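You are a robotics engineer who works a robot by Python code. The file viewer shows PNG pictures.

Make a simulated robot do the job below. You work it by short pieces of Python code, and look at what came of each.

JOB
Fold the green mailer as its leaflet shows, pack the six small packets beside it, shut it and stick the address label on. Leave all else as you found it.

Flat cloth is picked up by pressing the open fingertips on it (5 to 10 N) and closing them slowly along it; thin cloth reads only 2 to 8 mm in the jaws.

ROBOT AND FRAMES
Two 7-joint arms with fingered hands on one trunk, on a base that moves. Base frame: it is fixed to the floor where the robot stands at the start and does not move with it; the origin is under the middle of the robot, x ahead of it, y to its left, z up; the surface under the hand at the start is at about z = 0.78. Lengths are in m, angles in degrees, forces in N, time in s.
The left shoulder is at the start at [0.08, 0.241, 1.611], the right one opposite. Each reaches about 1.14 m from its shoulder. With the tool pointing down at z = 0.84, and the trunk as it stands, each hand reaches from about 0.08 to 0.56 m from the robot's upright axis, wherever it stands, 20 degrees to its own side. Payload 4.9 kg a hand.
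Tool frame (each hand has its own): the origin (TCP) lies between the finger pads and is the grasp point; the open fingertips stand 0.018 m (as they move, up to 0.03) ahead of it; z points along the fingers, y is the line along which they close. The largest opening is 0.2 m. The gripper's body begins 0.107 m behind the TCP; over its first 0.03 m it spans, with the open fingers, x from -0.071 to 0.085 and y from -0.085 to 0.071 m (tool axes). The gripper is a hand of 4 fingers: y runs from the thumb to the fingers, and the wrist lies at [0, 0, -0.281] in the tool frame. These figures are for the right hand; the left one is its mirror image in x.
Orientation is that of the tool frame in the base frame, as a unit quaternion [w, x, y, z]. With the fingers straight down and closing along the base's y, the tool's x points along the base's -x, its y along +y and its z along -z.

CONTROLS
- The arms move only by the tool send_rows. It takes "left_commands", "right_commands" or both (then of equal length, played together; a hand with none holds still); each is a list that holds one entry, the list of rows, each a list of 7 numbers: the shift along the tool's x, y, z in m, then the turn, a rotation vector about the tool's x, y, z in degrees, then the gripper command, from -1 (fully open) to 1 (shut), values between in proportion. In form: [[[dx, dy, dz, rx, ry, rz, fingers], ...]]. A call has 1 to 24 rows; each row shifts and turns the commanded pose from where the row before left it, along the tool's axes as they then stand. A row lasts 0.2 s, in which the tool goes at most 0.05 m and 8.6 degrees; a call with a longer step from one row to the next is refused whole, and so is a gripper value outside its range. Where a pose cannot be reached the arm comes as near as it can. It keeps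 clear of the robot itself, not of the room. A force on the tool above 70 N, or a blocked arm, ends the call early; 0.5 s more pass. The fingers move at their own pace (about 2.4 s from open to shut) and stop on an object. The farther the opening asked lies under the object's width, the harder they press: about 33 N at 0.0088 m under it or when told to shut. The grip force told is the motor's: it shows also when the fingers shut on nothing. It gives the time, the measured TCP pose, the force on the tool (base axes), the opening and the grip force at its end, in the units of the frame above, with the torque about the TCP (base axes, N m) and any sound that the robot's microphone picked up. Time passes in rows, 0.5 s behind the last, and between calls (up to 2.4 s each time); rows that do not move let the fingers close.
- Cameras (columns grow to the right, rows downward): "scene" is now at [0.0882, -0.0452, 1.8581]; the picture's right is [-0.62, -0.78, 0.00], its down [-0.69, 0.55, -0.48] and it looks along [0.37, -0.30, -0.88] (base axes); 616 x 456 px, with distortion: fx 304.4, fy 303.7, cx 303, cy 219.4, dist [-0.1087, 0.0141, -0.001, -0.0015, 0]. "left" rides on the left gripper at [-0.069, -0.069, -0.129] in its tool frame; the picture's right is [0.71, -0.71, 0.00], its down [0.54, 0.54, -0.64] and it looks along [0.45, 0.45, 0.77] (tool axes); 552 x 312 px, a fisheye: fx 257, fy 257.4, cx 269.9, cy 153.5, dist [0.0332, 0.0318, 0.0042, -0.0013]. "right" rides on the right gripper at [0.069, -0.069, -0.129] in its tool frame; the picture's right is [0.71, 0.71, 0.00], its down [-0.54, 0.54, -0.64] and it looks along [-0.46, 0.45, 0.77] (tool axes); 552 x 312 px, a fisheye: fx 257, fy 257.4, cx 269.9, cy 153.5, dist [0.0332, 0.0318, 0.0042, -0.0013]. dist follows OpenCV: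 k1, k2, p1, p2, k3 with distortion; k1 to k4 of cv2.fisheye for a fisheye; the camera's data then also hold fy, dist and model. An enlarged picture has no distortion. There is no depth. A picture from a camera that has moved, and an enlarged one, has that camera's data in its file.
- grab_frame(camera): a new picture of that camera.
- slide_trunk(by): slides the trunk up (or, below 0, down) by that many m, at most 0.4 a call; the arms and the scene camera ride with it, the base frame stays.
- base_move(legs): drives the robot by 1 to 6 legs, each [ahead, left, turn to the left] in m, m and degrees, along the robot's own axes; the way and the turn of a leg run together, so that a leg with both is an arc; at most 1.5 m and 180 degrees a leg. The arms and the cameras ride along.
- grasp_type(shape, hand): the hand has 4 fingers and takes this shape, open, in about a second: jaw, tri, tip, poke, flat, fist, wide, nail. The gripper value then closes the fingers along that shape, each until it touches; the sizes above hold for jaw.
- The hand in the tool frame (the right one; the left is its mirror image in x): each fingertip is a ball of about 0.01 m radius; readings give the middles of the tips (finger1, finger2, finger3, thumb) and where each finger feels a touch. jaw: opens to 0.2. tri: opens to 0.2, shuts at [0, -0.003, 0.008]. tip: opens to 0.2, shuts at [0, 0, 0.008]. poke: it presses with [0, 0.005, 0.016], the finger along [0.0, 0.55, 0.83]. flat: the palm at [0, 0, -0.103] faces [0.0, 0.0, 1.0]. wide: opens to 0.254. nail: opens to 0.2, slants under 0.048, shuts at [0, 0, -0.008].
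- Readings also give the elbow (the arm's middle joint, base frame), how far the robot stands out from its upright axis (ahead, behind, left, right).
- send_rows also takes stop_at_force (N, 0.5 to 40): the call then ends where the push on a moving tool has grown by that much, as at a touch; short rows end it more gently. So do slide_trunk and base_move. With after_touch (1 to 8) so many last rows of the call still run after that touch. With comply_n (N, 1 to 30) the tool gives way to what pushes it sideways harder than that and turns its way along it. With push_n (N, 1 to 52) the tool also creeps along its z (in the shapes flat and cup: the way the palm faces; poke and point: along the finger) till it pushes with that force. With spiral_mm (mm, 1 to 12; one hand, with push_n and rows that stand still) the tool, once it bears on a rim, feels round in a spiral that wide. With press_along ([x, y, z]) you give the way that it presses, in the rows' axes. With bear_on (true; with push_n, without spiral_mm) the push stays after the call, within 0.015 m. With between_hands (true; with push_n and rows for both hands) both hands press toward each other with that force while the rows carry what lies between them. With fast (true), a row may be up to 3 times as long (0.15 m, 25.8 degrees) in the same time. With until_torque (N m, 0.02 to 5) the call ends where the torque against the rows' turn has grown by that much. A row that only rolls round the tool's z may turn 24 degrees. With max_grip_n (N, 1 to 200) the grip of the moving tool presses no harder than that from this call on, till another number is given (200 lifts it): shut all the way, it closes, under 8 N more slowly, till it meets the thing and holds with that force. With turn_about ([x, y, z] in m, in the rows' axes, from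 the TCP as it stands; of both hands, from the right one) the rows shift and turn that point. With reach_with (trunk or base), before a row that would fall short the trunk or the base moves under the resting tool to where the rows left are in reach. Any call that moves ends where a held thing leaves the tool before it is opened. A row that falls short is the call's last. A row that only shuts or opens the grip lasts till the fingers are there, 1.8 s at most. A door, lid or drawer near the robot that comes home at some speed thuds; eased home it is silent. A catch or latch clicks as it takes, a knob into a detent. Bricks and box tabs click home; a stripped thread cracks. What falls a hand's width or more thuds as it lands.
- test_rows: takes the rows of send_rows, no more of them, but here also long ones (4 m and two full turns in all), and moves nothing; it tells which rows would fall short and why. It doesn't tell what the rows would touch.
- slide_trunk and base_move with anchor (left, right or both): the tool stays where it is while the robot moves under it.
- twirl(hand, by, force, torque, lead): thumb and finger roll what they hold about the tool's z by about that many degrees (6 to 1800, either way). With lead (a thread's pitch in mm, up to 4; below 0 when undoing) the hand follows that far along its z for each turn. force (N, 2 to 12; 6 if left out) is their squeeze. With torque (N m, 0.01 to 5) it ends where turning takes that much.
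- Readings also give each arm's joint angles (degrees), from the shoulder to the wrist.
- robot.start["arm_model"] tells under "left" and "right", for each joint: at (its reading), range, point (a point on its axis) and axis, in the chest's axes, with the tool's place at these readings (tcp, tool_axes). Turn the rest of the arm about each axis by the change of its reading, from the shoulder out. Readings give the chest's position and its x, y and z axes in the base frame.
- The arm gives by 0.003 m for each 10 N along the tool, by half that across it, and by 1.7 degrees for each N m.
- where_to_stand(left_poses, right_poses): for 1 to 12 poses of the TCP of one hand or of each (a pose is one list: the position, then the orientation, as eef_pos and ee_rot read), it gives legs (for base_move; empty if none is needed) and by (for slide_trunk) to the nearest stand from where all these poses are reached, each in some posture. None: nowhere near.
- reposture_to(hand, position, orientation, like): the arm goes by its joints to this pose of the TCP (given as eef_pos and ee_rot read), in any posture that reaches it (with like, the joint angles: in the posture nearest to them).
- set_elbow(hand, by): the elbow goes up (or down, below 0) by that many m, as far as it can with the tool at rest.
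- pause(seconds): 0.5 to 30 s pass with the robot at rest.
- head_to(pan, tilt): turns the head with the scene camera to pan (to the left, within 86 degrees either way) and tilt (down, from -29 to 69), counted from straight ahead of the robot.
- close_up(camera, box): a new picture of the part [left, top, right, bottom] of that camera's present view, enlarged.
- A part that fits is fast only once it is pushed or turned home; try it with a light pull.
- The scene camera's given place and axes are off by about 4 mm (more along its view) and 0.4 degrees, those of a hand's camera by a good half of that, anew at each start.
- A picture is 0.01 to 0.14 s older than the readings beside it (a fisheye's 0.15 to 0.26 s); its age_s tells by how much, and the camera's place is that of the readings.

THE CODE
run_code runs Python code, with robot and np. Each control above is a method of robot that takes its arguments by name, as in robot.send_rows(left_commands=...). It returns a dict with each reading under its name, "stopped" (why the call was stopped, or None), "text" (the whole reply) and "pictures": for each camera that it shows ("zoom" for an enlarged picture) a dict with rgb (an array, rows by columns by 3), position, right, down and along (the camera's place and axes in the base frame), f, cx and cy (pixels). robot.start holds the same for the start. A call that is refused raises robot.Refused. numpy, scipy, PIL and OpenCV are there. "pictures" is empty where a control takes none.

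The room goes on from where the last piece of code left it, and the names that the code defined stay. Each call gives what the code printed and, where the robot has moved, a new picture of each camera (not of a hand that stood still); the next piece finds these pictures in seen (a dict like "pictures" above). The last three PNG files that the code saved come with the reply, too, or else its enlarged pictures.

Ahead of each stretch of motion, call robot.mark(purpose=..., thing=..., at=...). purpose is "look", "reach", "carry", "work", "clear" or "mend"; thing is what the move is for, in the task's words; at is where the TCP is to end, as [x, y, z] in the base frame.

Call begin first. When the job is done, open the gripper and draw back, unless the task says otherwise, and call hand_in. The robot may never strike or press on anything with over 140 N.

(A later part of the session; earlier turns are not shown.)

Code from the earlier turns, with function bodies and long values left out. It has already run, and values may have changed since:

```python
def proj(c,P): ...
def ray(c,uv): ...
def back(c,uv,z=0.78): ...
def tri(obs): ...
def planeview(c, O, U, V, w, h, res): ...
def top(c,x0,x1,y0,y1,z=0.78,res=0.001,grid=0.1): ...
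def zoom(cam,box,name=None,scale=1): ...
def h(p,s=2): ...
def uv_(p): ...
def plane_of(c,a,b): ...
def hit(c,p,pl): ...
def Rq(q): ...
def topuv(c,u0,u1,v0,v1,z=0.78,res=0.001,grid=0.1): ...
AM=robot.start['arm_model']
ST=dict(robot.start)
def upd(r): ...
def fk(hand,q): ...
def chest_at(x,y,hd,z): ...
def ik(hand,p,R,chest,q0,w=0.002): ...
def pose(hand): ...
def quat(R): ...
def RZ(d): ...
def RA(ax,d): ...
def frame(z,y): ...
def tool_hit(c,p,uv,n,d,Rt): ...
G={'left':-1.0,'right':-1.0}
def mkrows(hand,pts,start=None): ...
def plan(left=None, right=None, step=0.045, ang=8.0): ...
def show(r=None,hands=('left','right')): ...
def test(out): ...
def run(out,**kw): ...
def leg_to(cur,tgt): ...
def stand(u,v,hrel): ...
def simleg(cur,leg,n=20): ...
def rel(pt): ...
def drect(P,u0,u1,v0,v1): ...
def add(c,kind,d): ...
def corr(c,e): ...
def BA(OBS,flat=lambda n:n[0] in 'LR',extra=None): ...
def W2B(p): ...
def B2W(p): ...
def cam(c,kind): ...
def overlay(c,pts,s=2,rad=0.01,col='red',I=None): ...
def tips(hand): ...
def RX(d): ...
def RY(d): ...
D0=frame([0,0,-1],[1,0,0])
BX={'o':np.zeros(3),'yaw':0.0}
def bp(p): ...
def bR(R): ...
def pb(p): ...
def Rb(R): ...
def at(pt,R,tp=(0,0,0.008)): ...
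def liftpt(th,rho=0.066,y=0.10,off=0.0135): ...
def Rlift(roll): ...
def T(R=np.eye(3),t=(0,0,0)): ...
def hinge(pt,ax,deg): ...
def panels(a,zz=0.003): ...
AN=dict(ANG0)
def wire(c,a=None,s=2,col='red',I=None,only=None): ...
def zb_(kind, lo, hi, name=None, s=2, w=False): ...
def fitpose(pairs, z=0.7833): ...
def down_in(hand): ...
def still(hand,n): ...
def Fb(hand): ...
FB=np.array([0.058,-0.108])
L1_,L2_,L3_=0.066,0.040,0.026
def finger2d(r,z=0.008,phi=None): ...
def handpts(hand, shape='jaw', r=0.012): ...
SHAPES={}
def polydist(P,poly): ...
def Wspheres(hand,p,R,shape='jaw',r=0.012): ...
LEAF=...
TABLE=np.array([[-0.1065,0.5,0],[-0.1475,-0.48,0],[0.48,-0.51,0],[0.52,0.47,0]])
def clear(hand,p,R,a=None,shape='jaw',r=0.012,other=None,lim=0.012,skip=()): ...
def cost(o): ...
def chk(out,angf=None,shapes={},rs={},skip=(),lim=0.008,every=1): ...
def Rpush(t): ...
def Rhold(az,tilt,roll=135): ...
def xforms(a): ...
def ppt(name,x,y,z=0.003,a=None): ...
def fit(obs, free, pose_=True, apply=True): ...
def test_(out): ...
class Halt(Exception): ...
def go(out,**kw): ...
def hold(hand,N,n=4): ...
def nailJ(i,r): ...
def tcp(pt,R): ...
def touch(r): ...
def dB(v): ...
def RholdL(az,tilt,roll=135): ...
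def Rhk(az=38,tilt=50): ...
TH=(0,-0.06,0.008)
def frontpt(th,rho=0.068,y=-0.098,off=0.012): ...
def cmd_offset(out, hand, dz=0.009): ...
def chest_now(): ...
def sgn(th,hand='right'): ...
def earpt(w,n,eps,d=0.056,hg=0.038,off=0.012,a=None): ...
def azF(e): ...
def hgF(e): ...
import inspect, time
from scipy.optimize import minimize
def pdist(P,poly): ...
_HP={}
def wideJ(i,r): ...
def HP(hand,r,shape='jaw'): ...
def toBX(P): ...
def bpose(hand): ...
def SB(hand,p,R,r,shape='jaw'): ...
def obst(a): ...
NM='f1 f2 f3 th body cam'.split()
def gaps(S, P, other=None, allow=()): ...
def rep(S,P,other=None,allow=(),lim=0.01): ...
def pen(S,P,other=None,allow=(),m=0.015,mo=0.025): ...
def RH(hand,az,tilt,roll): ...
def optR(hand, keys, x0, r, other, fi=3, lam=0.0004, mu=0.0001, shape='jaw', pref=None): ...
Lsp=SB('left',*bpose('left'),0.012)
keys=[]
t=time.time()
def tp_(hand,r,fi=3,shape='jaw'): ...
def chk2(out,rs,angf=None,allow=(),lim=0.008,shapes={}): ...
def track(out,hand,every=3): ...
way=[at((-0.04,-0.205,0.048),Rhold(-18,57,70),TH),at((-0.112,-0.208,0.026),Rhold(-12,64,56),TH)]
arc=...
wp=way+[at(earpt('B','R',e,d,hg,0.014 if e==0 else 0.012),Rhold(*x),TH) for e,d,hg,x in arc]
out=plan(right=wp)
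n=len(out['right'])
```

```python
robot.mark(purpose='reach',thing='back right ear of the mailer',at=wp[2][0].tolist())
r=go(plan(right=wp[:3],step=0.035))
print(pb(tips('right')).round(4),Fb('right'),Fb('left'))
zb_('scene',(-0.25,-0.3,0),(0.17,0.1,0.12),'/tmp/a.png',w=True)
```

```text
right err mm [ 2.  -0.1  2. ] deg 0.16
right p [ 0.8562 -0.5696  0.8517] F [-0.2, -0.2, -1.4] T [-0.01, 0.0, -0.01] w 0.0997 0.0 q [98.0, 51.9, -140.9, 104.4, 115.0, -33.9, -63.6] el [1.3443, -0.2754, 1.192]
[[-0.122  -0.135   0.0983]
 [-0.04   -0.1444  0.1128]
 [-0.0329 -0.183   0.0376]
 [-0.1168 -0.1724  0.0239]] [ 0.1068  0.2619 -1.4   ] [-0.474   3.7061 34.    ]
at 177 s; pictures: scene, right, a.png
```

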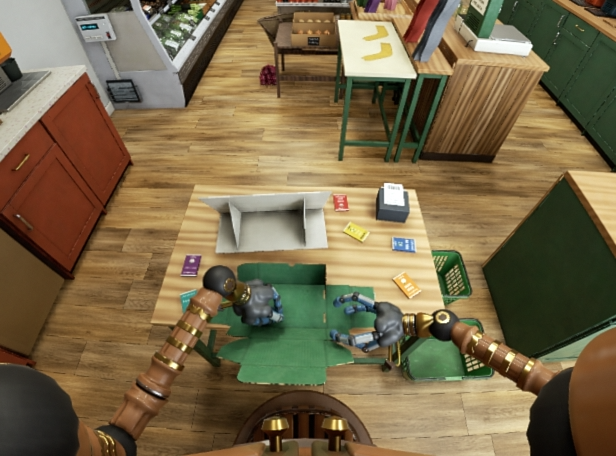

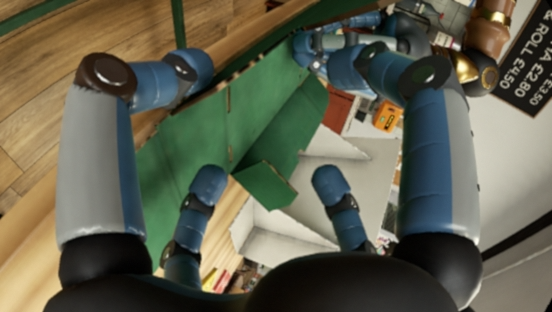

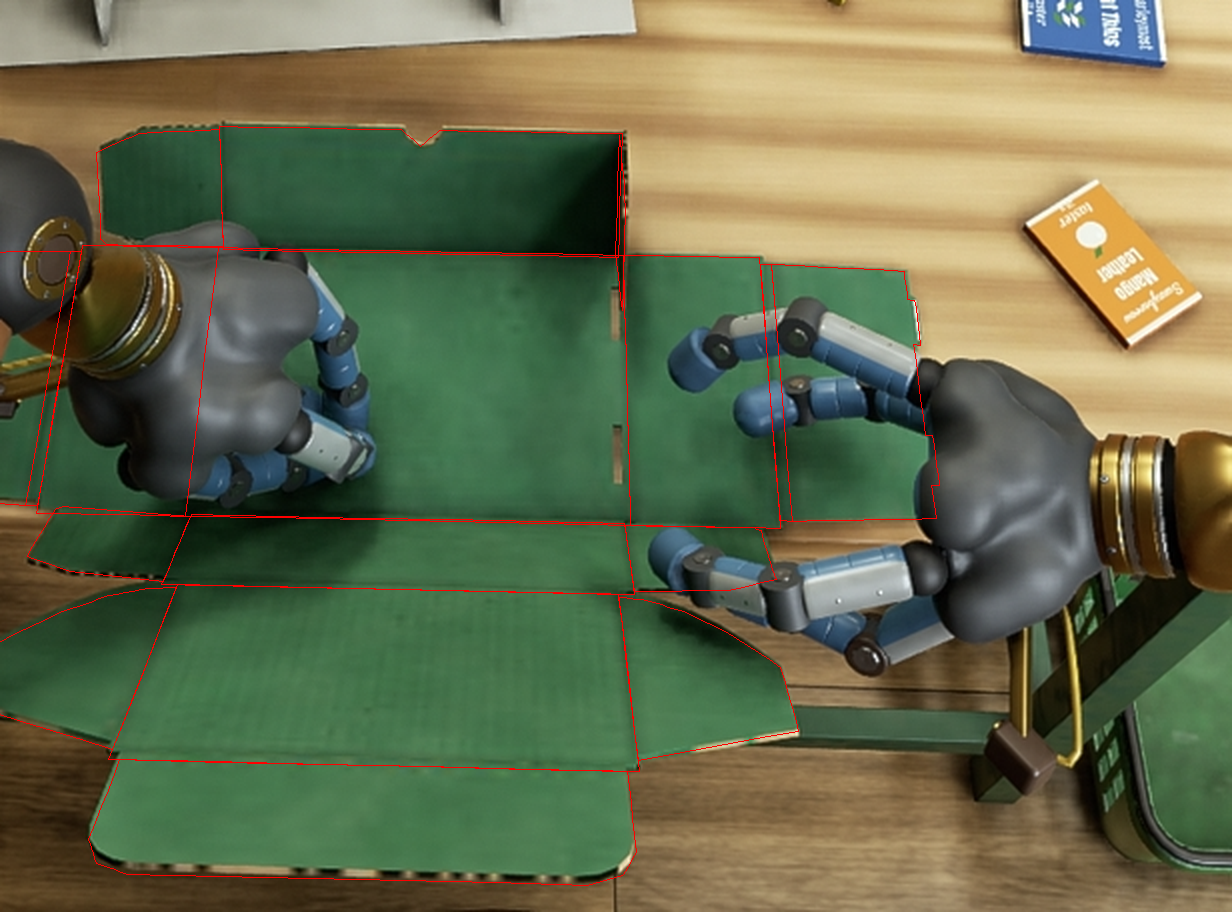

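```python
robot.mark(purpose='work',thing='back right ear of the mailer',at=wp[-1][0].tolist())
r=go(plan(right=wp[3:9],step=0.02))
print(pb(tips('right')).round(4),Fb('right'),Fb('left'),touch(r))
AN['eBR']=120
zb_('scene',(-0.25,-0.3,0),(0.17,0.1,0.12),'/tmp/a.png',w=True)
```

```text
right err mm [-1.3 -0.5 -2.1] deg 0.3
right p [ 0.7731 -0.6401  0.884 ] F [0.3, 0.7, 0.2] T [0.05, -0.01, 0.04] w 0.0989 0.0 q [60.6, 63.4, -131.3, 108.2, 95.1, -25.4, -32.4] el [1.1208, -0.1991, 1.2646]
  > right_touch: [-, -, -, [0.0061, -0.0626, 0.019]]
[[-0.0827 -0.0478  0.1204]
 [-0.004  -0.0265  0.1397]
 [ 0.0231 -0.0771  0.0773]
 [-0.0567 -0.0959  0.0596]] [-0.0051 -0.7616  0.2   ] [-1.2795  3.0419 38.3   ] ['right_touch: [-, -, -, [0.0061, -0.0626, 0.019]]']
at 180 s; pictures: scene, right, a.png
```

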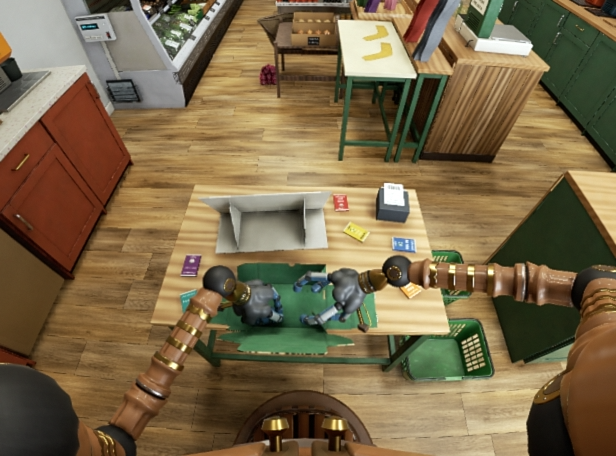

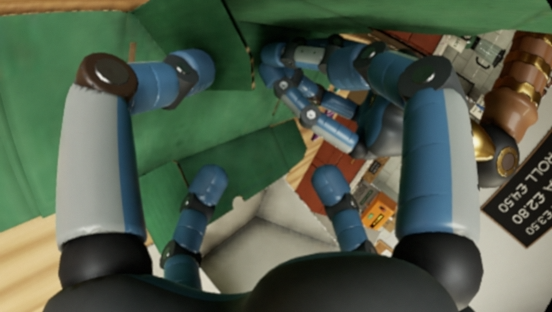

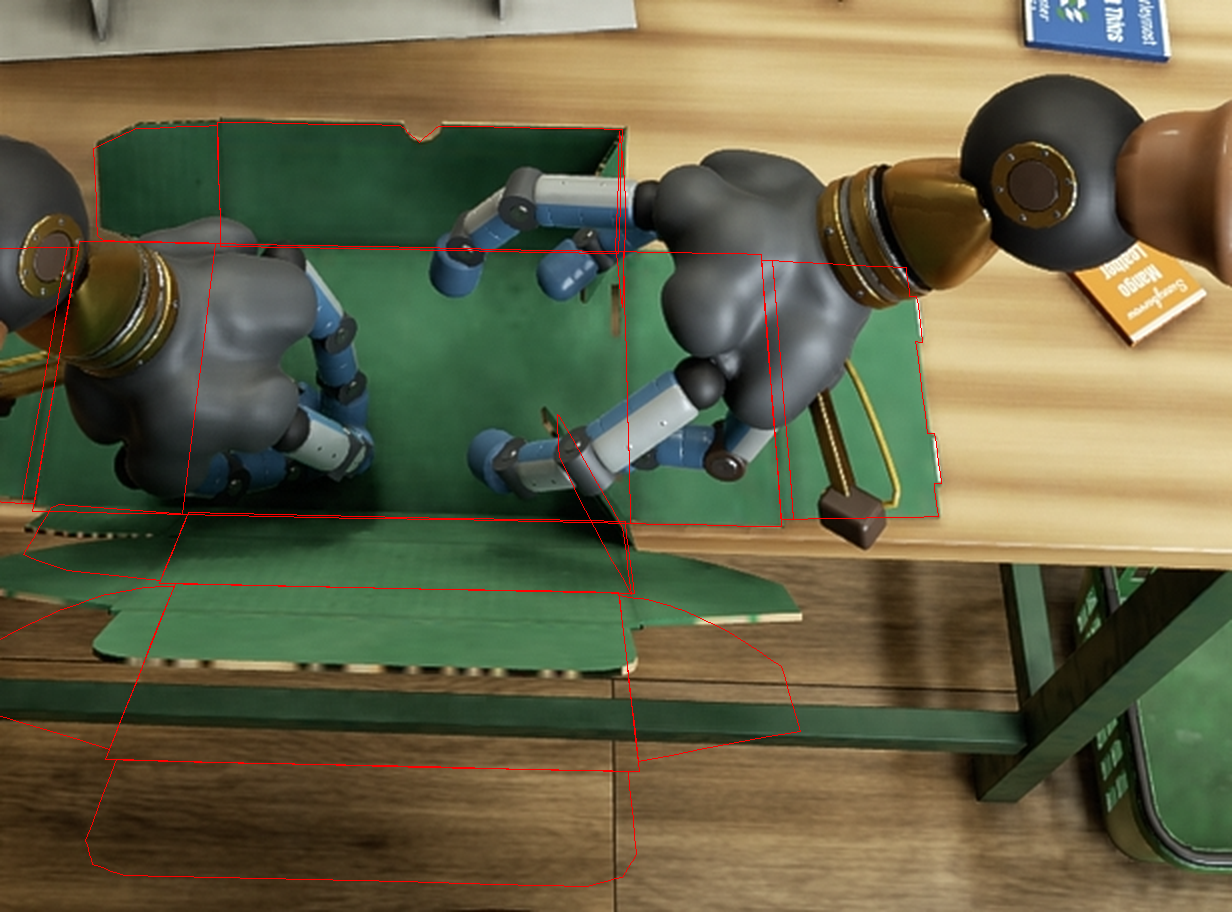

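```python
z=zb_('scene',(-0.25,-0.3,0),(0.17,0.1,0.12))
fit([(z,h((801,617)),'dR',(-0.2733,-0.177,0.0015)),(z,h((545,410)),'eBR',(-0.083,-0.187,0.0015))],['B','eBR'],pose_=False)
print(AN)
wire(z).save('/tmp/a.png')
c=cam(robot.grab_frame(camera='right')['pictures']['right'],'right');wire(c).save('/tmp/b.png')
```

```text
pose [-0.0455 -0.3895 -1.9648] {'B': 61.9, 'eBR': 127.4} res mm [0.4 0. ]
{'F': 52, 'B': 61.884791032853066, 'eFL': 0, 'eFR': 90, 'eBL': 3, 'eBR': 127.44474217992153, 'oL': 0, 'oR': 0, 'sL': 0, 'sR': 0, 'iL': 0, 'iR': 0, 'lid': 0, 'dL': 3, 'dR': 0, 'tuck': 0}
at 181 s; pictures: a.png, b.png
```

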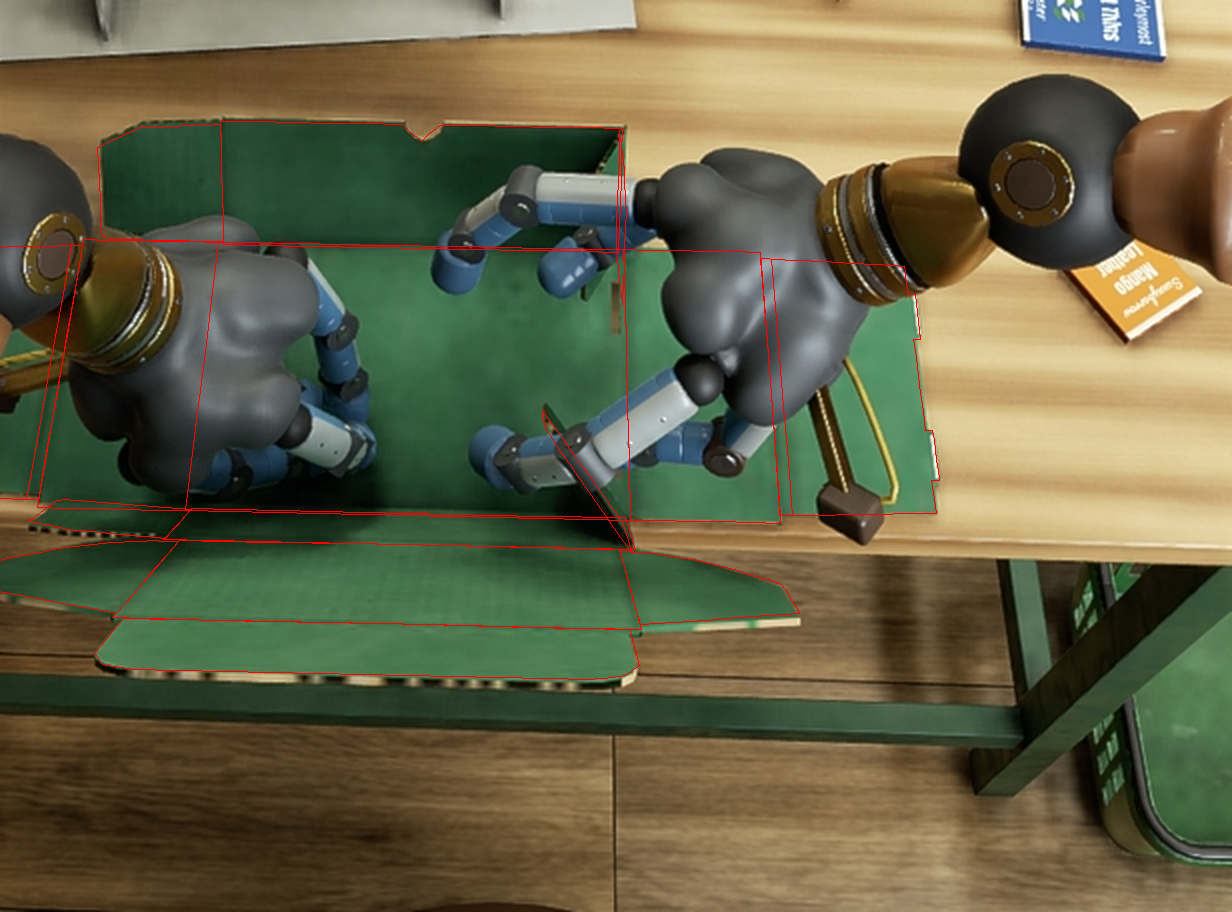

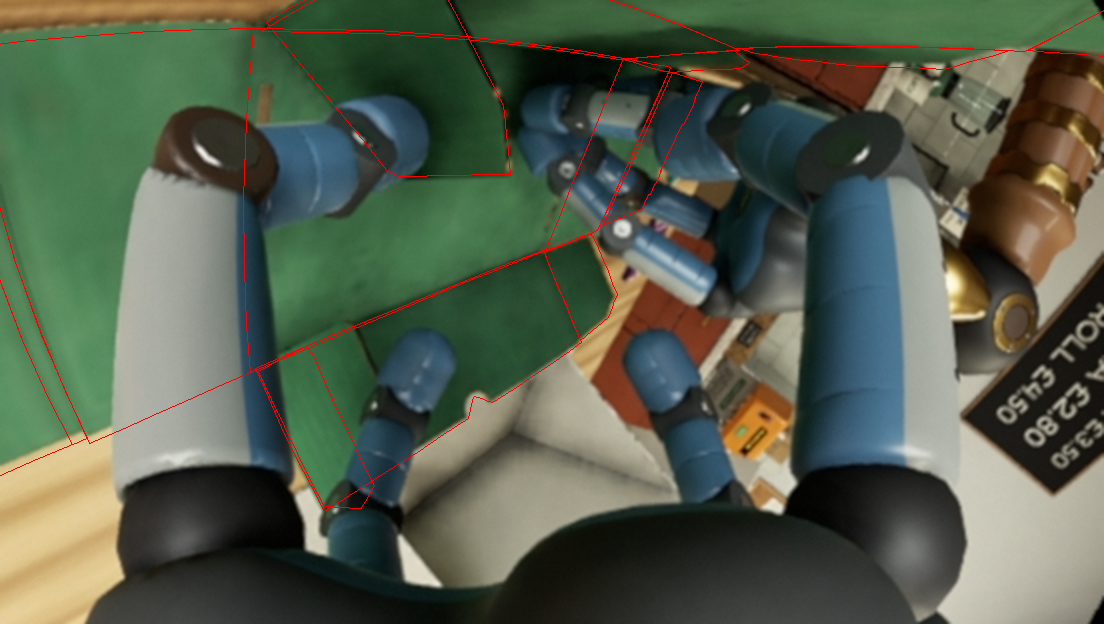

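```python
arc2=[(59,142,0.056,0.036,(6,49,62)),(56,158,0.057,0.031,(9,46,62)),(53,170,0.057,0.029,(11,44,62)),(50,179,0.057,0.028,(12,43,62))]
wp=[at(earpt('B','R',e,d,hg,0.012,dict(AN,B=b)),Rhold(*x),TH) for b,e,d,hg,x in arc2]
out=plan(right=wp,step=0.02);n=len(out['right']);print(n)
chk2(out,{'left':0.012,'right':0.06},lambda i:dict(AN,eFR=108,B=arc2[max(0,i-(n-len(arc2)))][0],eBR=arc2[max(0,i-(n-len(arc2)))][1]),allow=[('eBR',3),('B',3)],lim=0.02)
print(rep(SB('right',*bpose('right'),0.06),obst(dict(AN,eFR=108)),lim=0.02))
```

```text
6
0 [('right', {'eFR': (9, 'f3')})]
1 [('right', {'eFR': (4, 'f3'), 'eBR': (18, 'th')})]
2 [('right', {'eFR': (2, 'f3'), 'eBR': (10, 'th')})]
3 [('right', {'eFR': (6, 'f3'), 'eBR': (15, 'th')})]
4 [('right', {'B': (19, 'th'), 'lid': (14, 'f1'), 'eFR': (16, 'f3'), 'eBR': (13, 'th')})]
5 [('right', {'base': (18, 'th'), 'B': (11, 'th'), 'lid': (8, 'f1'), 'eBR': (11, 'th'), 'other': (9, 'f2')})]
{'eFR': (11, 'f3'), 'eBR': (0, 'th')}
at 181 s; pictures: none, as the robot has not moved
```

```python
arc2=[(59,142,0.056,0.036,(6,50,62)),(56,158,0.056,0.031,(10,48,63)),(53,170,0.055,0.029,(12,47,64)),(51,179,0.055,0.028,(13,47,65))]
wp=[at(earpt('B','R',e,d,hg,0.012,dict(AN,B=b)),Rhold(*x),TH) for b,e,d,hg,x in arc2]
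r=go(plan(right=wp,step=0.02))
print(pb(tips('right')).round(4),Fb('right'),Fb('left'),touch(r))
AN.update(B=52,eBR=175,eFR=108)
z=zb_('scene',(-0.25,-0.3,0),(0.17,0.1,0.12),'/tmp/a.png',w=True)
c=cam(robot.grab_frame(camera='right')['pictures']['right'],'right');wire(c).save('/tmp/b.png')
```

```text
right err mm [-0.2  1.2  1.1] deg 0.16
right p [ 0.79   -0.6932  0.8577] F [-0.1, 0.0, 0.9] T [0.02, -0.03, 0.01] w 0.0996 0.0 q [52.2, 61.4, -130.8, 105.8, 91.4, -28.9, -35.2] el [1.0709, -0.2213, 1.25]
  > right_touch: [-, -, -, [0.0058, -0.0632, 0.0184]]
[[-0.1228 -0.0161  0.0907]
 [-0.0513  0.022   0.1123]
 [-0.0109 -0.0243  0.0539]
 [-0.084  -0.0612  0.0332]] [0.0922 0.0388 0.9   ] [-2.3322  2.7075 35.5   ] ['right_touch: [-, -, -, [0.0058, -0.0632, 0.0184]]']
at 182 s; pictures: scene, right, a.png, b.png
```

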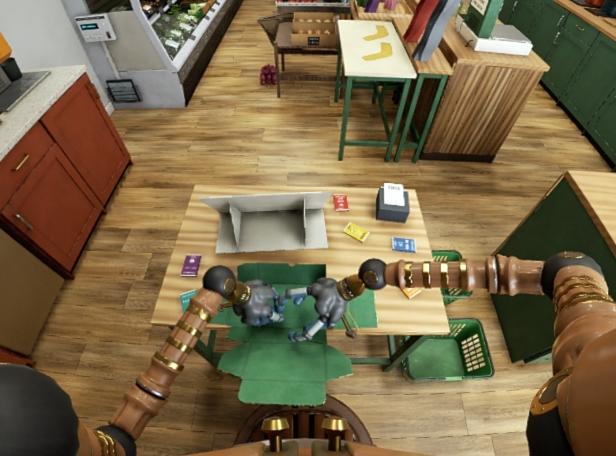

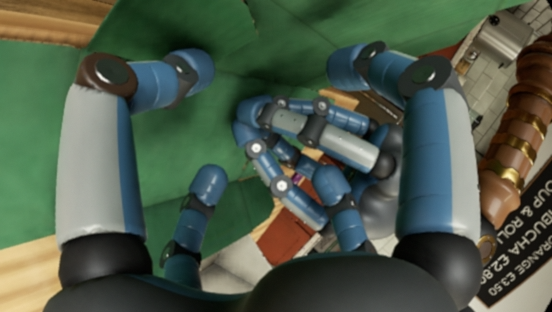

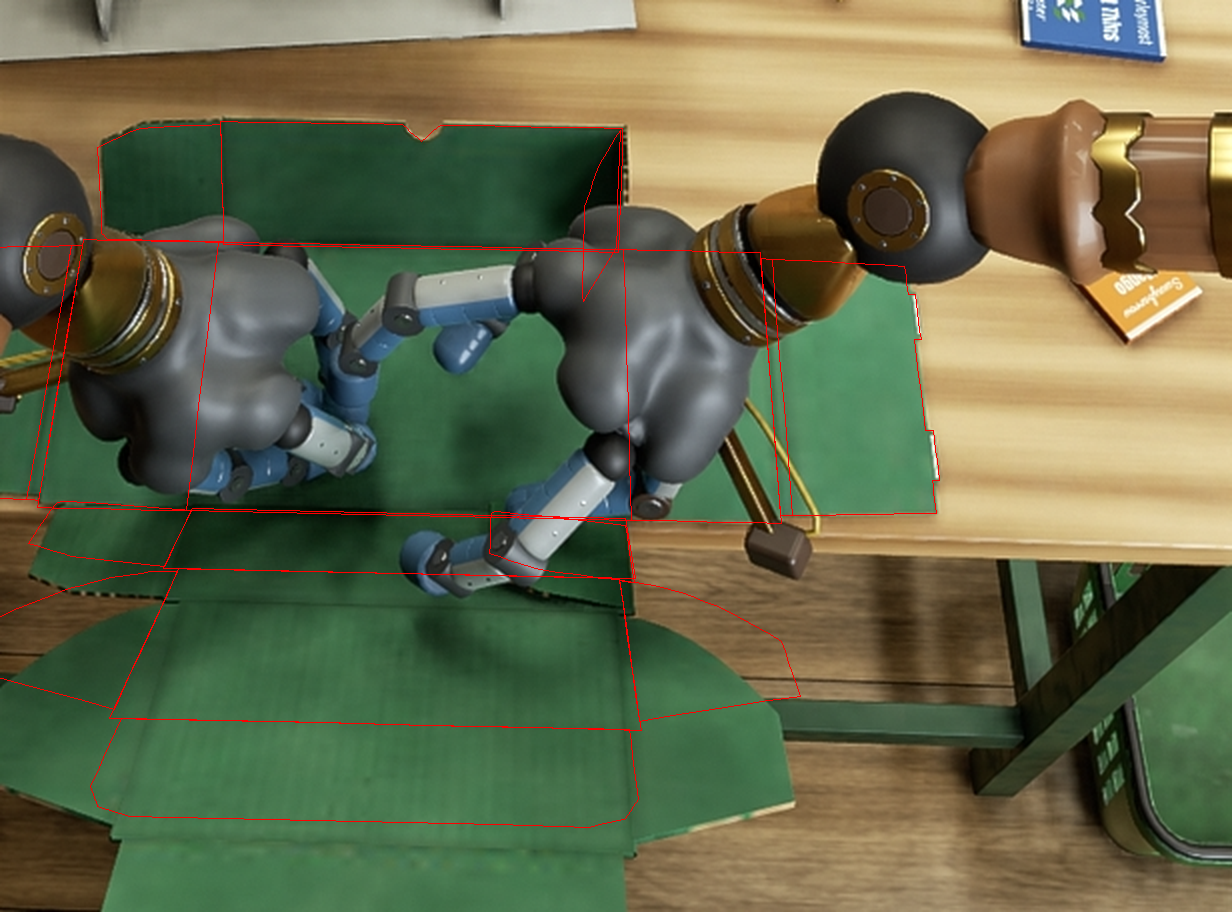

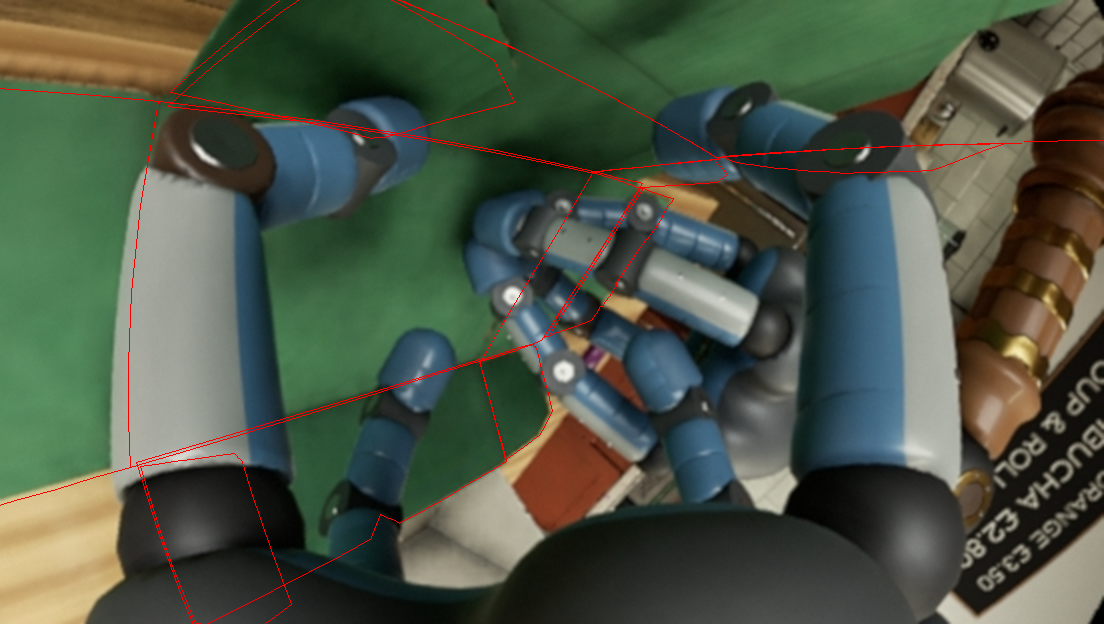

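```python
AN['eFR']=90
fit([(z,h((795,803)),'dR',(-0.2733,-0.177,0.0015)),(z,h((636,856)),'lid',(-0.3055,-0.1077,0.0015)),(c,h((494,12)),'eBR',(-0.1375,-0.187,0.0015))],['B','eBR'],pose_=False)
def inpanel(n,p,a=None): return (np.linalg.inv(xforms(a or AN)[n])@np.r_[p,1])[:3]
print(inpanel('eBR',pb(tips('right'))[3]),inpanel('B',pb(tips('right'))[3]))
```

```text
pose [-0.0455  0.0331 -1.9381] {'B': 38.3, 'eBR': 188.2} res mm [0.7 0.8 1.1]
[-0.1022 -0.1663 -0.0269] [-0.1022 -0.0612  0.0223]
at 182 s; pictures: none, as the robot has not moved
```

```python
AN.update(eBR=86,B=48,F=52)
print(pb(ST['left_elbow']),pb(ST['right_elbow']),ST['left_joint angles'],pb(ST['chest position']))
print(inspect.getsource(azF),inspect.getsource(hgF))
# left arcs: (wall angle, ear angle, d, hg, orientation)
arcB=[(48,0,0.056,0.04,(-12,64,55)),(52,20,0.056,0.04,(-10,63,55)),(58,45,0.055,0.04,(-8,61,56)),(60,70,0.054,0.039,(-5,58,58)),(60,95,0.054,0.038,(-2,56,60)),(60,120,0.055,0.036,(3,53,62)),(56,142,0.056,0.033,(6,50,62)),(48,158,0.056,0.029,(10,48,63)),(38,172,0.055,0.026,(13,47,65))]
arcF=[(52 if i==0 else b+2,e,d,hg,(-x[0],x[1],180-x[2])) for i,(b,e,d,hg,x) in enumerate(arcB)]
def arcposes(w,arc): 
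    o=[]
    for b,e,d,hg,x in arc:
        a=dict(AN);a[w]=b;a['e'+w+'L']=e;R=RholdL(*x);o.append((earpt(w,'L',e,d,hg,0.014 if e==0 else 0.012,a),R,a))
    return o
PB_=arcposes('B',arcB);PF_=arcposes('F',arcF)
Ls=np.vstack([SB('left',p-R@TH,R,0.06) for p,R,a in PB_[5:]+PF_[5:]])
Pa=obst(AN);Pb2=obst(dict(AN,B=63,F=64))
def cost_h(v):
    R=Rhold(*v[2:]);S=SB('right',np.array([v[0]*.001,v[1]*.001,0.02])-R@np.array([0,0,0.008]),R,0.012)
    al=[('base',i) for i in range(4)]
    return pen(S,Pa,Ls,al)+pen(S,Pb2,None,al)
res=[]
for x0 in[(0,-45,0,25,90),(0,-45,0,25,135),(0,-45,0,35,180),(0,-30,0,35,0),(0,-50,0,10,135),(0,-60,0,40,180)]:
    s=minimize(cost_h,x0,method='Powell',options=dict(maxfev=350,xtol=0.3));v=s.x;R=Rhold(*v[2:]);S=SB('right',np.array([v[0]*.001,v[1]*.001,0.02])-R@np.array([0,0,0.008]),R,0.012)
    print(x0,v.round(0),round(s.fun,2),rep(S,Pa,Ls,[('base',i) for i in range(4)],0.02),rep(S,Pb2,None,[('base',i) for i in range(4)],0.015))
```

```text
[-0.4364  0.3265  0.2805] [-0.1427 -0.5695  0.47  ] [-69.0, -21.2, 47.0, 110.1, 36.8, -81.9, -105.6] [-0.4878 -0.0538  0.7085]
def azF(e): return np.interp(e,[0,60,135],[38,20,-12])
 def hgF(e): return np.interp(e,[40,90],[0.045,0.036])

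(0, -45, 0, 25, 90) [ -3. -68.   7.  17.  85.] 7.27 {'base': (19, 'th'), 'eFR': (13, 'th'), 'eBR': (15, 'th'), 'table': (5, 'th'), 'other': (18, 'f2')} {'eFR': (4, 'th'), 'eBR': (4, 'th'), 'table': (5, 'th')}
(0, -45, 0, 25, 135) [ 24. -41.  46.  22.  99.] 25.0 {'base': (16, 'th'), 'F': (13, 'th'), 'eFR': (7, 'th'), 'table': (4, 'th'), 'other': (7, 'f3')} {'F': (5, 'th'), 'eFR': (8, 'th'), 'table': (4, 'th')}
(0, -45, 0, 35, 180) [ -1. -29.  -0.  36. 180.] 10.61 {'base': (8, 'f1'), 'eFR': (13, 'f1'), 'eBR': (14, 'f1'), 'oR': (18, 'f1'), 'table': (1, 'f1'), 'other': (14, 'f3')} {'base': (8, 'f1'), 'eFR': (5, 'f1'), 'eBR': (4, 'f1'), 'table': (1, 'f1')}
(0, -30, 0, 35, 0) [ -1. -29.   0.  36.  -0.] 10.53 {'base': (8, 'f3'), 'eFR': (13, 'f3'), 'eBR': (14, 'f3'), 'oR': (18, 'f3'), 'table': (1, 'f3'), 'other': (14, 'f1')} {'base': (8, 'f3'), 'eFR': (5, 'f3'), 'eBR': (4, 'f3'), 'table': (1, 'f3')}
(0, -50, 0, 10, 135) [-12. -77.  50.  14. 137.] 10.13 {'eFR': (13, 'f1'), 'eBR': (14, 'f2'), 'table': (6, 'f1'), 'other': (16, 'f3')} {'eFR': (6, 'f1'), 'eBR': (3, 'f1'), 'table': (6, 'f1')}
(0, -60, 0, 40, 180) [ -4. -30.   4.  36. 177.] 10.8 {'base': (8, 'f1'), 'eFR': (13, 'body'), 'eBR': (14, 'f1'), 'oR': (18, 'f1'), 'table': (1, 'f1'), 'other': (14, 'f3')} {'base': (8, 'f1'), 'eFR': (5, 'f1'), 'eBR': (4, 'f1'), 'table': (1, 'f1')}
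at 182 s; pictures: none, as the robot has not moved
```

```python
aU=dict(AN,F=90,B=90,eFR=90,eBR=90,eFL=90,eBL=90,oL=90);PU=obst(aU)
def sq(v,verbose=False,ymin=-0.125):
    p=np.array(v[:3])*.001;R=Rhold(*v[3:6]);r=float(np.clip(v[6]*.001,0.085,0.125));S0=HP('right',round(r,3),'wide');S=S0.copy();S[:,:3]=S[:,:3]@R.T+p
    T_=S[[15,33,51,69],:3];i=T_[:,0].argmax();j=(i+2)%4;f,b=T_[i],T_[j];lo=T_[:,2].argmin()
    c=((f[0]-0.089)**2+(b[0]+0.089)**2)*1e5
    c+=(max(0,-0.103-f[1])**2+max(0,0.04-f[2])**2+max(0,f[2]-0.068)**2)*1e5
    db=min(pdist(np.array([[-0.0775,b[1]-0.008,b[2]-0.004]]),PU[n])[0] for n in('B','lid','dR'));c+=db**2*1e5+max(0,0.035-b[2])**2*1e5+max(0,ymin-b[1])**2*2e4
    al=[('F',i),('eFR',i),('B',j),('lid',j),('dR',j),('eBR',j),('oR',lo),('table',lo),('iR',lo),('sR',lo)]
    c+=pen(S,PU,None,al,m=0.007)*3+max(0,0.0135-T_[lo,2])**2*1e5
    if verbose: print(np.round(v,0),round(c,2),'front',f.round(3),'back',b.round(3),'low',T_[lo].round(3),'wrist',(p-R[:,2]*0.281).round(2),rep(S,PU,None,al,0.008))
    return c
rng=np.random.default_rng(0);sols=[];t=time.time()
for k in range(9):
    x0=[0,-125,80+rng.normal()*10,rng.uniform(0,35),rng.uniform(35,90),90+rng.normal()*20,95]
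    s=minimize(sq,x0,method='Powell',options=dict(maxfev=600,xtol=0.2));sq(s.x,True);sols.append(s)
    if time.time()-t>50: break
```

```text
[  -2. -105.   80.    9.   30.   85.   92.] 26.07 front [ 0.089 -0.095  0.069] back [-0.094 -0.108  0.077] low [ 0.001 -0.181  0.027] wrist [ 0.02 -0.24  0.32] {'F': (5, 'f3'), 'lid': (6, 'f1'), 'eFR': (8, 'f3'), 'dR': (-10, 'f1')}
[  7. -52. 128.  56.  46. 134. 106.] 7.5 front [ 0.088 -0.017  0.068] back [-0.083 -0.079  0.176] low [ 0.088 -0.017  0.068] wrist [ 0.17 -0.16  0.32] {'lid': (-1, 'f2')}
[  2. -59. 122.  62.  51.  32. 123.] 3.26 front [ 0.09  -0.033  0.04 ] back [-0.086 -0.085  0.204] low [ 0.09  -0.033  0.04 ] wrist [ 0.2  -0.16  0.3 ] {'lid': (1, 'f1'), 'tuck': (6, 'f1'), 'dR': (7, 'f1')}
[  -5. -119.  105.    7.   79.   70.   97.] 16.6 front [ 0.086 -0.107  0.071] back [-0.097 -0.116  0.135] low [-0.036 -0.134  0.014] wrist [ 0.03 -0.39  0.16] {'base': (6, 'th'), 'F': (7, 'f3'), 'eFR': (7, 'f3'), 'eBR': (5, 'th'), 'oR': (5, 'th'), 'dR': (0, 'f1')}
[  2. -86.  60.   4.  33. 112.  95.] 29.54 front [ 0.088 -0.046  0.072] back [-0.084 -0.117  0.034] low [ 0.042 -0.153  0.005] wrist [ 0.01 -0.24  0.3 ] {'F': (5, 'f3'), 'B': (3, 'f1'), 'eBR': (3, 'f1'), 'dR': (-4, 'f1')}
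[  -3. -104.   89.  -10.  -24.  111.   95.] 28.59 front [ 0.089 -0.091  0.069] back [-0.096 -0.123  0.096] low [-0.023 -0.021  0.046] wrist [0.02 0.01 0.35] {'F': (6, 'f3'), 'lid': (-10, 'f1'), 'dR': (3, 'f1')}
[  -4. -124.  110.    9.   84.   67.  101.] 17.02 front [ 0.087 -0.106  0.07 ] back [-0.098 -0.127  0.148] low [-0.043 -0.132  0.017] wrist [ 0.04 -0.4   0.14] {'base': (7, 'th'), 'F': (7, 'f3'), 'eFR': (7, 'f3'), 'eBR': (3, 'th'), 'oR': (6, 'th'), 'dR': (-1, 'f1')}
[  4. -76. 132.  43.  71.  56. 119.] 4.42 front [ 0.09  -0.023  0.068] back [-0.085 -0.125  0.194] low [-0.025 -0.143  0.038] wrist [ 0.18 -0.27  0.22] {'dR': (0, 'f1')}
[  2. -48. 124.  42.  67.  43. 124.] 4.64 front [ 0.09  -0.018  0.042] back [-0.084 -0.079  0.208] low [ 0.09  -0.018  0.042] wrist [ 0.17 -0.24  0.24] {'lid': (1, 'f1'), 'tuck': (7, 'f1'), 'eBR': (6, 'th'), 'dR': (7, 'f1')}
at 182 s; pictures: none, as the robot has not moved
```

```python
for k in('left','right'):
    print(k,np.round(AM[k]['at'],0));print(np.round(AM[k]['point'],3));print(np.round(AM[k]['axis'],2))
ch=chest_now()
def allik(hand,p,R,n=40,seed=0):
    rg=np.array(AM[hand]['range']);rng=np.random.default_rng(seed);o=[]
    for i in range(n):
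        q,e,ea,pts=ik(hand,p,R,ch,rng.uniform(rg[:,0],rg[:,1])*0.8)
        if e<0.002 and ea<1: o.append((round(np.min(np.minimum(q-rg[:,0],rg[:,1]-q))),q.round(0).tolist(),pb(pts[3]).round(2).tolist()))
    return sorted(o,key=lambda x:-x[0])
for p,R,a in(PF_[0],PF_[-1],PB_[0],PB_[-1]):
    print('--');[print(x) for x in allik('left',*at(p,R,TH),n=25)[:6]]
```

```text
left [ -30.   22.   -4.   94.    2. -115.  125.]
[[ 0.074  0.245  0.11 ]
 [ 0.074  0.245 -0.   ]
 [ 0.118  0.219 -0.124]
 [ 0.251  0.138 -0.399]
 [ 0.364  0.061 -0.379]
 [ 0.572 -0.084 -0.258]
 [ 0.572 -0.084 -0.328]]
[[-0.    0.    1.  ]
 [-0.5  -0.86  0.  ]
 [-0.32  0.19  0.93]
 [-0.56 -0.83 -0.03]
 [-0.74  0.52 -0.43]
 [-0.57 -0.82 -0.  ]
 [-0.01  0.    1.  ]]
right [  61.   18.  -23.   89.    7. -105. -126.]
[[ 0.074 -0.237  0.111]
 [ 0.074 -0.237  0.001]
 [ 0.095 -0.273 -0.126]
 [ 0.175 -0.381 -0.412]
 [ 0.283 -0.468 -0.416]
 [ 0.501 -0.629 -0.342]
 [ 0.501 -0.629 -0.412]]
[[ 0.   -0.   -1.  ]
 [-0.87 -0.49 -0.  ]
 [ 0.15 -0.27 -0.95]
 [-0.62 -0.78  0.12]
 [ 0.77 -0.57  0.27]
 [-0.59 -0.8  -0.  ]
 [ 0.01 -0.   -1.  ]]
--
(40, [60.0, 51.0, -106.0, 61.0, -54.0, 75.0, 29.0], [-0.22, 0.47, 0.42])
(40, [60.0, 51.0, -106.0, 61.0, -53.0, 75.0, 29.0], [-0.22, 0.47, 0.42])
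(15, [54.0, 27.0, -57.0, 61.0, -97.0, 100.0, 36.0], [-0.26, 0.35, 0.32])
(6, [-10.0, 63.0, 128.0, 62.0, -68.0, -109.0, 154.0], [-0.03, 0.16, 0.49])
(3, [-12.0, 61.0, 123.0, 61.0, 118.0, 112.0, -24.0], [-0.04, 0.15, 0.47])
(1, [24.0, 19.0, -4.0, 61.0, -123.0, 114.0, 31.0], [-0.25, 0.27, 0.3])
--
(32, [-75.0, -8.0, 71.0, 99.0, 52.0, -82.0, -99.0], [-0.39, 0.25, 0.26])
(29, [-55.0, -4.0, 55.0, 99.0, -131.0, 86.0, 78.0], [-0.39, 0.22, 0.26])
(27, [-25.0, -2.0, 28.0, 99.0, -133.0, 88.0, 77.0], [-0.39, 0.2, 0.26])
(27, [-14.0, -2.0, 16.0, 99.0, 47.0, -88.0, -104.0], [-0.39, 0.2, 0.26])
(27, [67.0, 52.0, -120.0, 99.0, 82.0, -36.0, -77.0], [-0.26, 0.49, 0.42])
(27, [-32.0, -3.0, 34.0, 99.0, -133.0, 88.0, 77.0], [-0.39, 0.2, 0.26])
--
(34, [-47.0, -29.0, 52.0, 97.0, -93.0, 81.0, 118.0], [-0.53, 0.35, 0.3])
(27, [-37.0, -23.0, 49.0, 97.0, 81.0, -88.0, -62.0], [-0.52, 0.31, 0.29])
(26, [-35.0, -22.0, 49.0, 97.0, 80.0, -89.0, -63.0], [-0.52, 0.3, 0.28])
(26, [-35.0, -22.0, 49.0, 97.0, 80.0, -89.0, -63.0], [-0.52, 0.3, 0.28])
(19, [-23.0, -18.0, 43.0, 97.0, 75.0, -96.0, -64.0], [-0.51, 0.26, 0.27])
(19, [-22.0, -18.0, 42.0, 97.0, -105.0, 96.0, 116.0], [-0.51, 0.26, 0.27])
--
(22, [73.0, 51.0, -125.0, 105.0, 89.0, -53.0, -51.0], [-0.3, 0.51, 0.41])
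(20, [-65.0, -16.0, 55.0, 105.0, -120.0, 95.0, 117.0], [-0.43, 0.3, 0.27])
(20, [-65.0, -16.0, 55.0, 105.0, 60.0, -95.0, -62.0], [-0.43, 0.3, 0.27])
(18, [-59.0, -14.0, 52.0, 105.0, 58.0, -97.0, -64.0], [-0.43, 0.28, 0.27])
(12, [-36.0, -9.0, 34.0, 105.0, -127.0, 103.0, 112.0], [-0.44, 0.23, 0.26])
(12, [-35.0, -9.0, 34.0, 105.0, 52.0, -103.0, -68.0], [-0.44, 0.23, 0.26])
at 182 s; pictures: none, as the robot has not moved
```

```python
def trackq(hand,poses,q,pr=True):
    Q=[]
    for p,R in poses:
        q,e,ea,pts=ik(hand,p,R,ch,q);Q.append(q)
        if pr: print(q.round(0),round(e*1000,1),round(ea,1),'el',pb(pts[3]).round(2))
    return Q
F3L=tp_('left',0.06,2);print(F3L)
arcF=[(52 if i==0 else b+2,e,d,hg,(-x[0],x[1],90-x[2])) for i,(b,e,d,hg,x) in enumerate(arcB)]
PF_=arcposes('F',arcF)
for p,R,a in PF_: print(p.round(3),rep(SB('left',p-R@F3L,R,0.06),obst(a),None,[('eFL',2),('F',2)],0.012))
QF=trackq('left',[at(p,R,F3L) for p,R,a in PF_],np.array([70,50,-120,80,100,-60,-50.]))
QB=trackq('left',[at(p,R,TH) for p,R,a in PB_],np.array([90,50,-130,100,100,-40,-50.]))
```

```text
[0.06  0.    0.008]
[0.113 0.172 0.024] {'eFL': (5, 'f3')}
[0.095 0.172 0.038] {'eFL': (9, 'f3')}
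[0.071 0.163 0.051] {}
[0.055 0.145 0.058] {}
[0.047 0.123 0.061] {}
[0.047 0.098 0.058] {}
[0.058 0.079 0.053] {}
[0.072 0.068 0.044] {}
[0.085 0.063 0.033] {}
[  61.   48. -102.   61.  121.  -78.  -59.] 0.0 0.0 el [-0.23  0.46  0.4 ]
[  67.   48. -105.   71.  119.  -74.  -54.] 0.0 0.0 el [-0.26  0.48  0.4 ]
[  73.   50. -110.   81.  116.  -69.  -47.] 0.0 0.0 el [-0.29  0.5   0.41]
[  77.   51. -114.   89.  112.  -61.  -37.] 0.0 0.0 el [-0.31  0.51  0.41]
[  78.   52. -117.   95.  107.  -55.  -28.] 0.0 0.0 el [-0.32  0.52  0.42]
[  77.   52. -120.  100.  100.  -47.  -15.] 0.0 0.0 el [-0.31  0.52  0.42]
[  73.   52. -120.  101.   92.  -43.   -5.] 0.0 0.0 el [-0.29  0.51  0.42]
[  71.   51. -120.  101.   85.  -40.    5.] 0.0 0.0 el [-0.28  0.5   0.41]
[  69.   50. -119.   99.   81.  -39.   12.] 0.0 0.0 el [-0.27  0.49  0.4 ]
[ 105.   49. -132.   97.  113.  -52.  -67.] 0.0 0.0 el [-0.48  0.51  0.4 ]
[ 101.   50. -129.   98.  113.  -53.  -64.] 0.0 0.0 el [-0.46  0.52  0.4 ]
[  96.   51. -126.   99.  111.  -52.  -60.] 0.0 0.0 el [-0.42  0.53  0.41]
[  90.   52. -124.  101.  107.  -51.  -57.] 0.0 0.0 el [-0.39  0.53  0.41]
[  85.   52. -123.  102.  104.  -50.  -55.] 0.0 0.0 el [-0.36  0.53  0.42]
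[  79.   53. -122.  102.  100.  -50.  -53.] 0.0 0.0 el [-0.32  0.52  0.42]
[  75.   54. -123.  104.   95.  -49.  -48.] 0.0 0.0 el [-0.3   0.52  0.42]
[  73.   54. -124.  105.   93.  -50.  -48.] 0.0 0.0 el [-0.29  0.52  0.43]
[  71.   54. -126.  105.   91.  -50.  -51.] 0.0 0.0 el [-0.28  0.51  0.42]
at 182 s; pictures: none, as the robot has not moved
```

```python
AN.update(F=52,B=48,eBR=86,eFR=90)
def H2(y0,tilt=18,dx=0,dz=0,r=0.06):
    R=Rhold(-90,tilt,225);S=SB('right',np.zeros(3),R,r);T_=S[[15,33,51,69],:3]
    p=np.array([0,y0-T_[:,1].mean(),0.013-T_[:,2].min()]);S[:,:3]+=p
    fr=(S[:,4]<4)&(S[:,0]>S[[15,33,51,69],0].mean())&(S[:,2]<0.082)&(S[:,2]>0.02)
    p[0]=0.079+0.0105-S[fr,0].min()
    return p+[dx,0,dz],R
p,R=H2(-0.10);S=SB('right',p,R,0.06);print(p,S[[15,33,51,69],:3].round(3));print(S[(S[:,4]==1),:3].round(3))
print(rep(S,obst(dict(AN,F=90,B=62)),SB('left',*bpose('left'),0.012),lim=0.02))
arcF=[(90,e,d,hg,x) for e,d,hg,x in[(0,0.056,0.045,(5,62,40)),(25,0.056,0.045,(3,61,38)),(50,0.055,0.045,(0,60,36)),(75,0.055,0.045,(-3,58,34)),(100,0.055,0.045,(-6,56,32)),(125,0.055,0.045,(-10,54,30)),(150,0.055,0.045,(-15,52,30)),(175,0.055,0.045,(-20,50,30))]]
PF_=arcposes('F',arcF)
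for rr in(0.06,0.045):
  print('r',rr)
  for q,Rq_,a in PF_: print(q.round(3),rep(SB('left',q-Rq_@tp_('left',rr,2),Rq_,rr),obst(dict(a,B=62)),S,[('eFL',2),('F',2)],0.015))
  for q,Rq_,a in PB_[4:]: print(q.round(3),rep(SB('left',q-Rq_@tp_('left',rr,3),Rq_,rr),obst(dict(a,F=90)),S,[('eBL',3),('B',3)],0.015))
```

```text
[ 0.0509 -0.1     0.0337] [[ 0.013 -0.142  0.013]
 [ 0.013 -0.058  0.013]
 [ 0.094 -0.058  0.039]
 [ 0.094 -0.142  0.039]]
[[-0.021 -0.059  0.124]
 [-0.022 -0.055  0.113]
 [-0.022 -0.052  0.103]
 [-0.023 -0.048  0.093]
 [-0.023 -0.044  0.082]
 [-0.024 -0.041  0.072]
 [-0.024 -0.037  0.062]
 [-0.024 -0.037  0.062]
 [-0.018 -0.041  0.055]
 [-0.011 -0.045  0.049]
 [-0.005 -0.05   0.042]
 [ 0.002 -0.054  0.036]
 [ 0.002 -0.054  0.036]
 [ 0.005 -0.055  0.028]
 [ 0.009 -0.056  0.021]
 [ 0.013 -0.058  0.013]]
{'base': (-2, 'f2'), 'F': (-1, 'f3'), 'eFR': (14, 'f1'), 'eBR': (19, 'f1'), 'oR': (-2, 'f1'), 'table': (1, 'f1')}
r 0.06
[0.092 0.172 0.046] {'eFL': (8, 'f3')}
[0.065 0.171 0.046] {'eFL': (14, 'f3')}
[0.043 0.16  0.047] {}
[0.027 0.141 0.047] {}
[0.021 0.118 0.047] {'eBL': (12, 'th')}
[0.026 0.094 0.047] {}
[0.04  0.074 0.046] {'eFL': (13, 'f3')}
[0.061 0.062 0.047] {'F': (9, 'f3'), 'eFL': (6, 'f3')}
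[-0.049  0.123  0.062] {}
[-0.049  0.098  0.059] {}
[-0.06   0.079  0.053] {}
[-0.073  0.068  0.045] {}
[-0.086  0.063  0.033] {'eBL': (14, 'th')}
r 0.045
[0.092 0.172 0.046] {'eFL': (10, 'f3')}
[0.065 0.171 0.046] {'eFL': (14, 'f2')}
[0.043 0.16  0.047] {'eFL': (13, 'f2')}
[0.027 0.141 0.047] {}
[0.021 0.118 0.047] {}
[0.026 0.094 0.047] {}
[0.04  0.074 0.046] {'F': (7, 'f2'), 'eFL': (13, 'f3')}
[0.061 0.062 0.047] {'F': (6, 'f2'), 'eFL': (5, 'f3')}
[-0.049  0.123  0.062] {}
[-0.049  0.098  0.059] {}
[-0.06   0.079  0.053] {}
[-0.073  0.068  0.045] {}
[-0.086  0.063  0.033] {'eBL': (12, 'th')}
at 182 s; pictures: none, as the robot has not moved
```

```python
pH,RHd=H2(-0.10,15)
wp=[at((-0.062,-0.07,0.06),Rhold(10,46,68),TH),at((-0.045,-0.085,0.095),Rhold(0,38,85),TH),tcp((0.045,-0.085,0.15),Rhold(-50,18,175)),tcp((0.098,-0.10,0.12),RHd),tcp(pH+[0.048,0,0.035],RHd),tcp(pH+[0.04,0,0.016],RHd),tcp(pH+[0.02,0,0.008],RHd),tcp(pH+[0.001,0,0.006],RHd)]
out=plan(right=wp,step=0.035);n=len(out['right']);print(n,pH)
chk2(out,{'left':0.012,'right':0.06},lambda i:dict(AN,eBR=[160,140,120,100][i] if i<4 else 86,F=52 if i<n-3 else [60,75,89][i-n+3]),lim=0.012)
track(out,'right');test_(out)['text'][:200]
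print(test_(out)['text'][:200])
```

```text
19 [ 0.0493 -0.1     0.0317]
0 [('right', {'eBR': (1, 'th')})]
1 [('right', {'eBR': (-3, 'th')})]
2 [('right', {'eBR': (-6, 'th')})]
3 [('right', {'eBR': (10, 'th')})]
15 [('right', {'F': (4, 'f3')})]
16 [('right', {'F': (1, 'f3')})]
17 [('right', {'base': (7, 'f2'), 'F': (1, 'f3'), 'oR': (7, 'f1'), 'table': (10, 'f1')})]
18 [('right', {'base': (5, 'f2'), 'F': (-1, 'f3'), 'oR': (5, 'f1'), 'table': (8, 'f1')})]
0 [  53.   63. -130.  107.   91.  -29.  -35.] err 0.0 0.0 elbow [-0.14 -0.57  0.48]
3 [  56.   65. -126.  118.   62.  -38.  -14.] err 0.0 0.0 elbow [-0.15 -0.59  0.5 ]
6 [  47.   71. -124.  119.   54.  -46.  -17.] err 0.0 0.0 elbow [-0.09 -0.56  0.55]
9 [  39.   77. -125.  119.   47.  -54.  -21.] err 0.0 0.0 elbow [-0.05 -0.53  0.59]
12 [  29.   81. -127.  112.   48.  -59.  -30.] err 0.0 0.0 elbow [-0.01 -0.47  0.62]
15 [  25.   77. -130.  103.   47.  -57.  -33.] err 0.0 0.0 elbow [-0.   -0.43  0.59]
18 [  25.   73. -133.  105.   40.  -60.  -28.] err 0.0 0.0 elbow [-0.01 -0.43  0.56]
every row is in reach
right fingertips at the last pose, as now bent (base frame): [[0.762, -0.557, 0.801], [0.73, -0.635, 0.8], [0.655, -0.603, 0.823], [0.688, -0.526, 0.822]]
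at 182 s; pictures: scene
```

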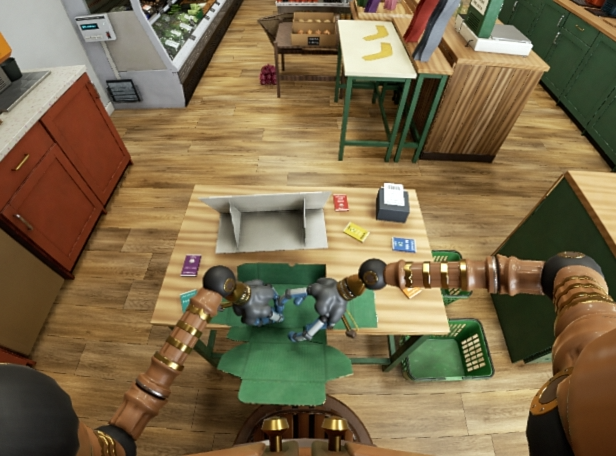

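```python
robot.mark(purpose='reach',thing='base and front wall of the mailer',at=wp[-1][0].tolist())
r=go(plan(right=wp[:6],step=0.035))
print(pb(tips('right')).round(4),Fb('right'),Fb('left'),touch(r))
z=zb_('scene',(-0.25,-0.3,0),(0.17,0.2,0.12),'/tmp/a.png',w=True)
c=cam(robot.grab_frame(camera='right')['pictures']['right'],'right');wire(c).save('/tmp/b.png')
```

```text
right err mm [ 0.2 -0.1  0.3] deg 0.12
right p [ 0.6752 -0.5643  0.828 ] F [0.2, 0.2, 0.6] T [0.02, 0.0, 0.02] w 0.1002 0.1 q [23.2, 76.6, -132.4, 102.8, 44.4, -56.6, -29.5] el [0.8772, -0.298, 1.3604]
[[ 0.0514 -0.1409  0.0305]
 [ 0.05   -0.0571  0.0295]
 [ 0.1319 -0.0572  0.0513]
 [ 0.1316 -0.1422  0.051 ]] [-0.1068 -0.2619  0.6   ] [-1.4009  2.5568 34.3   ] []
at 186 s; pictures: scene, right, a.png, b.png
```

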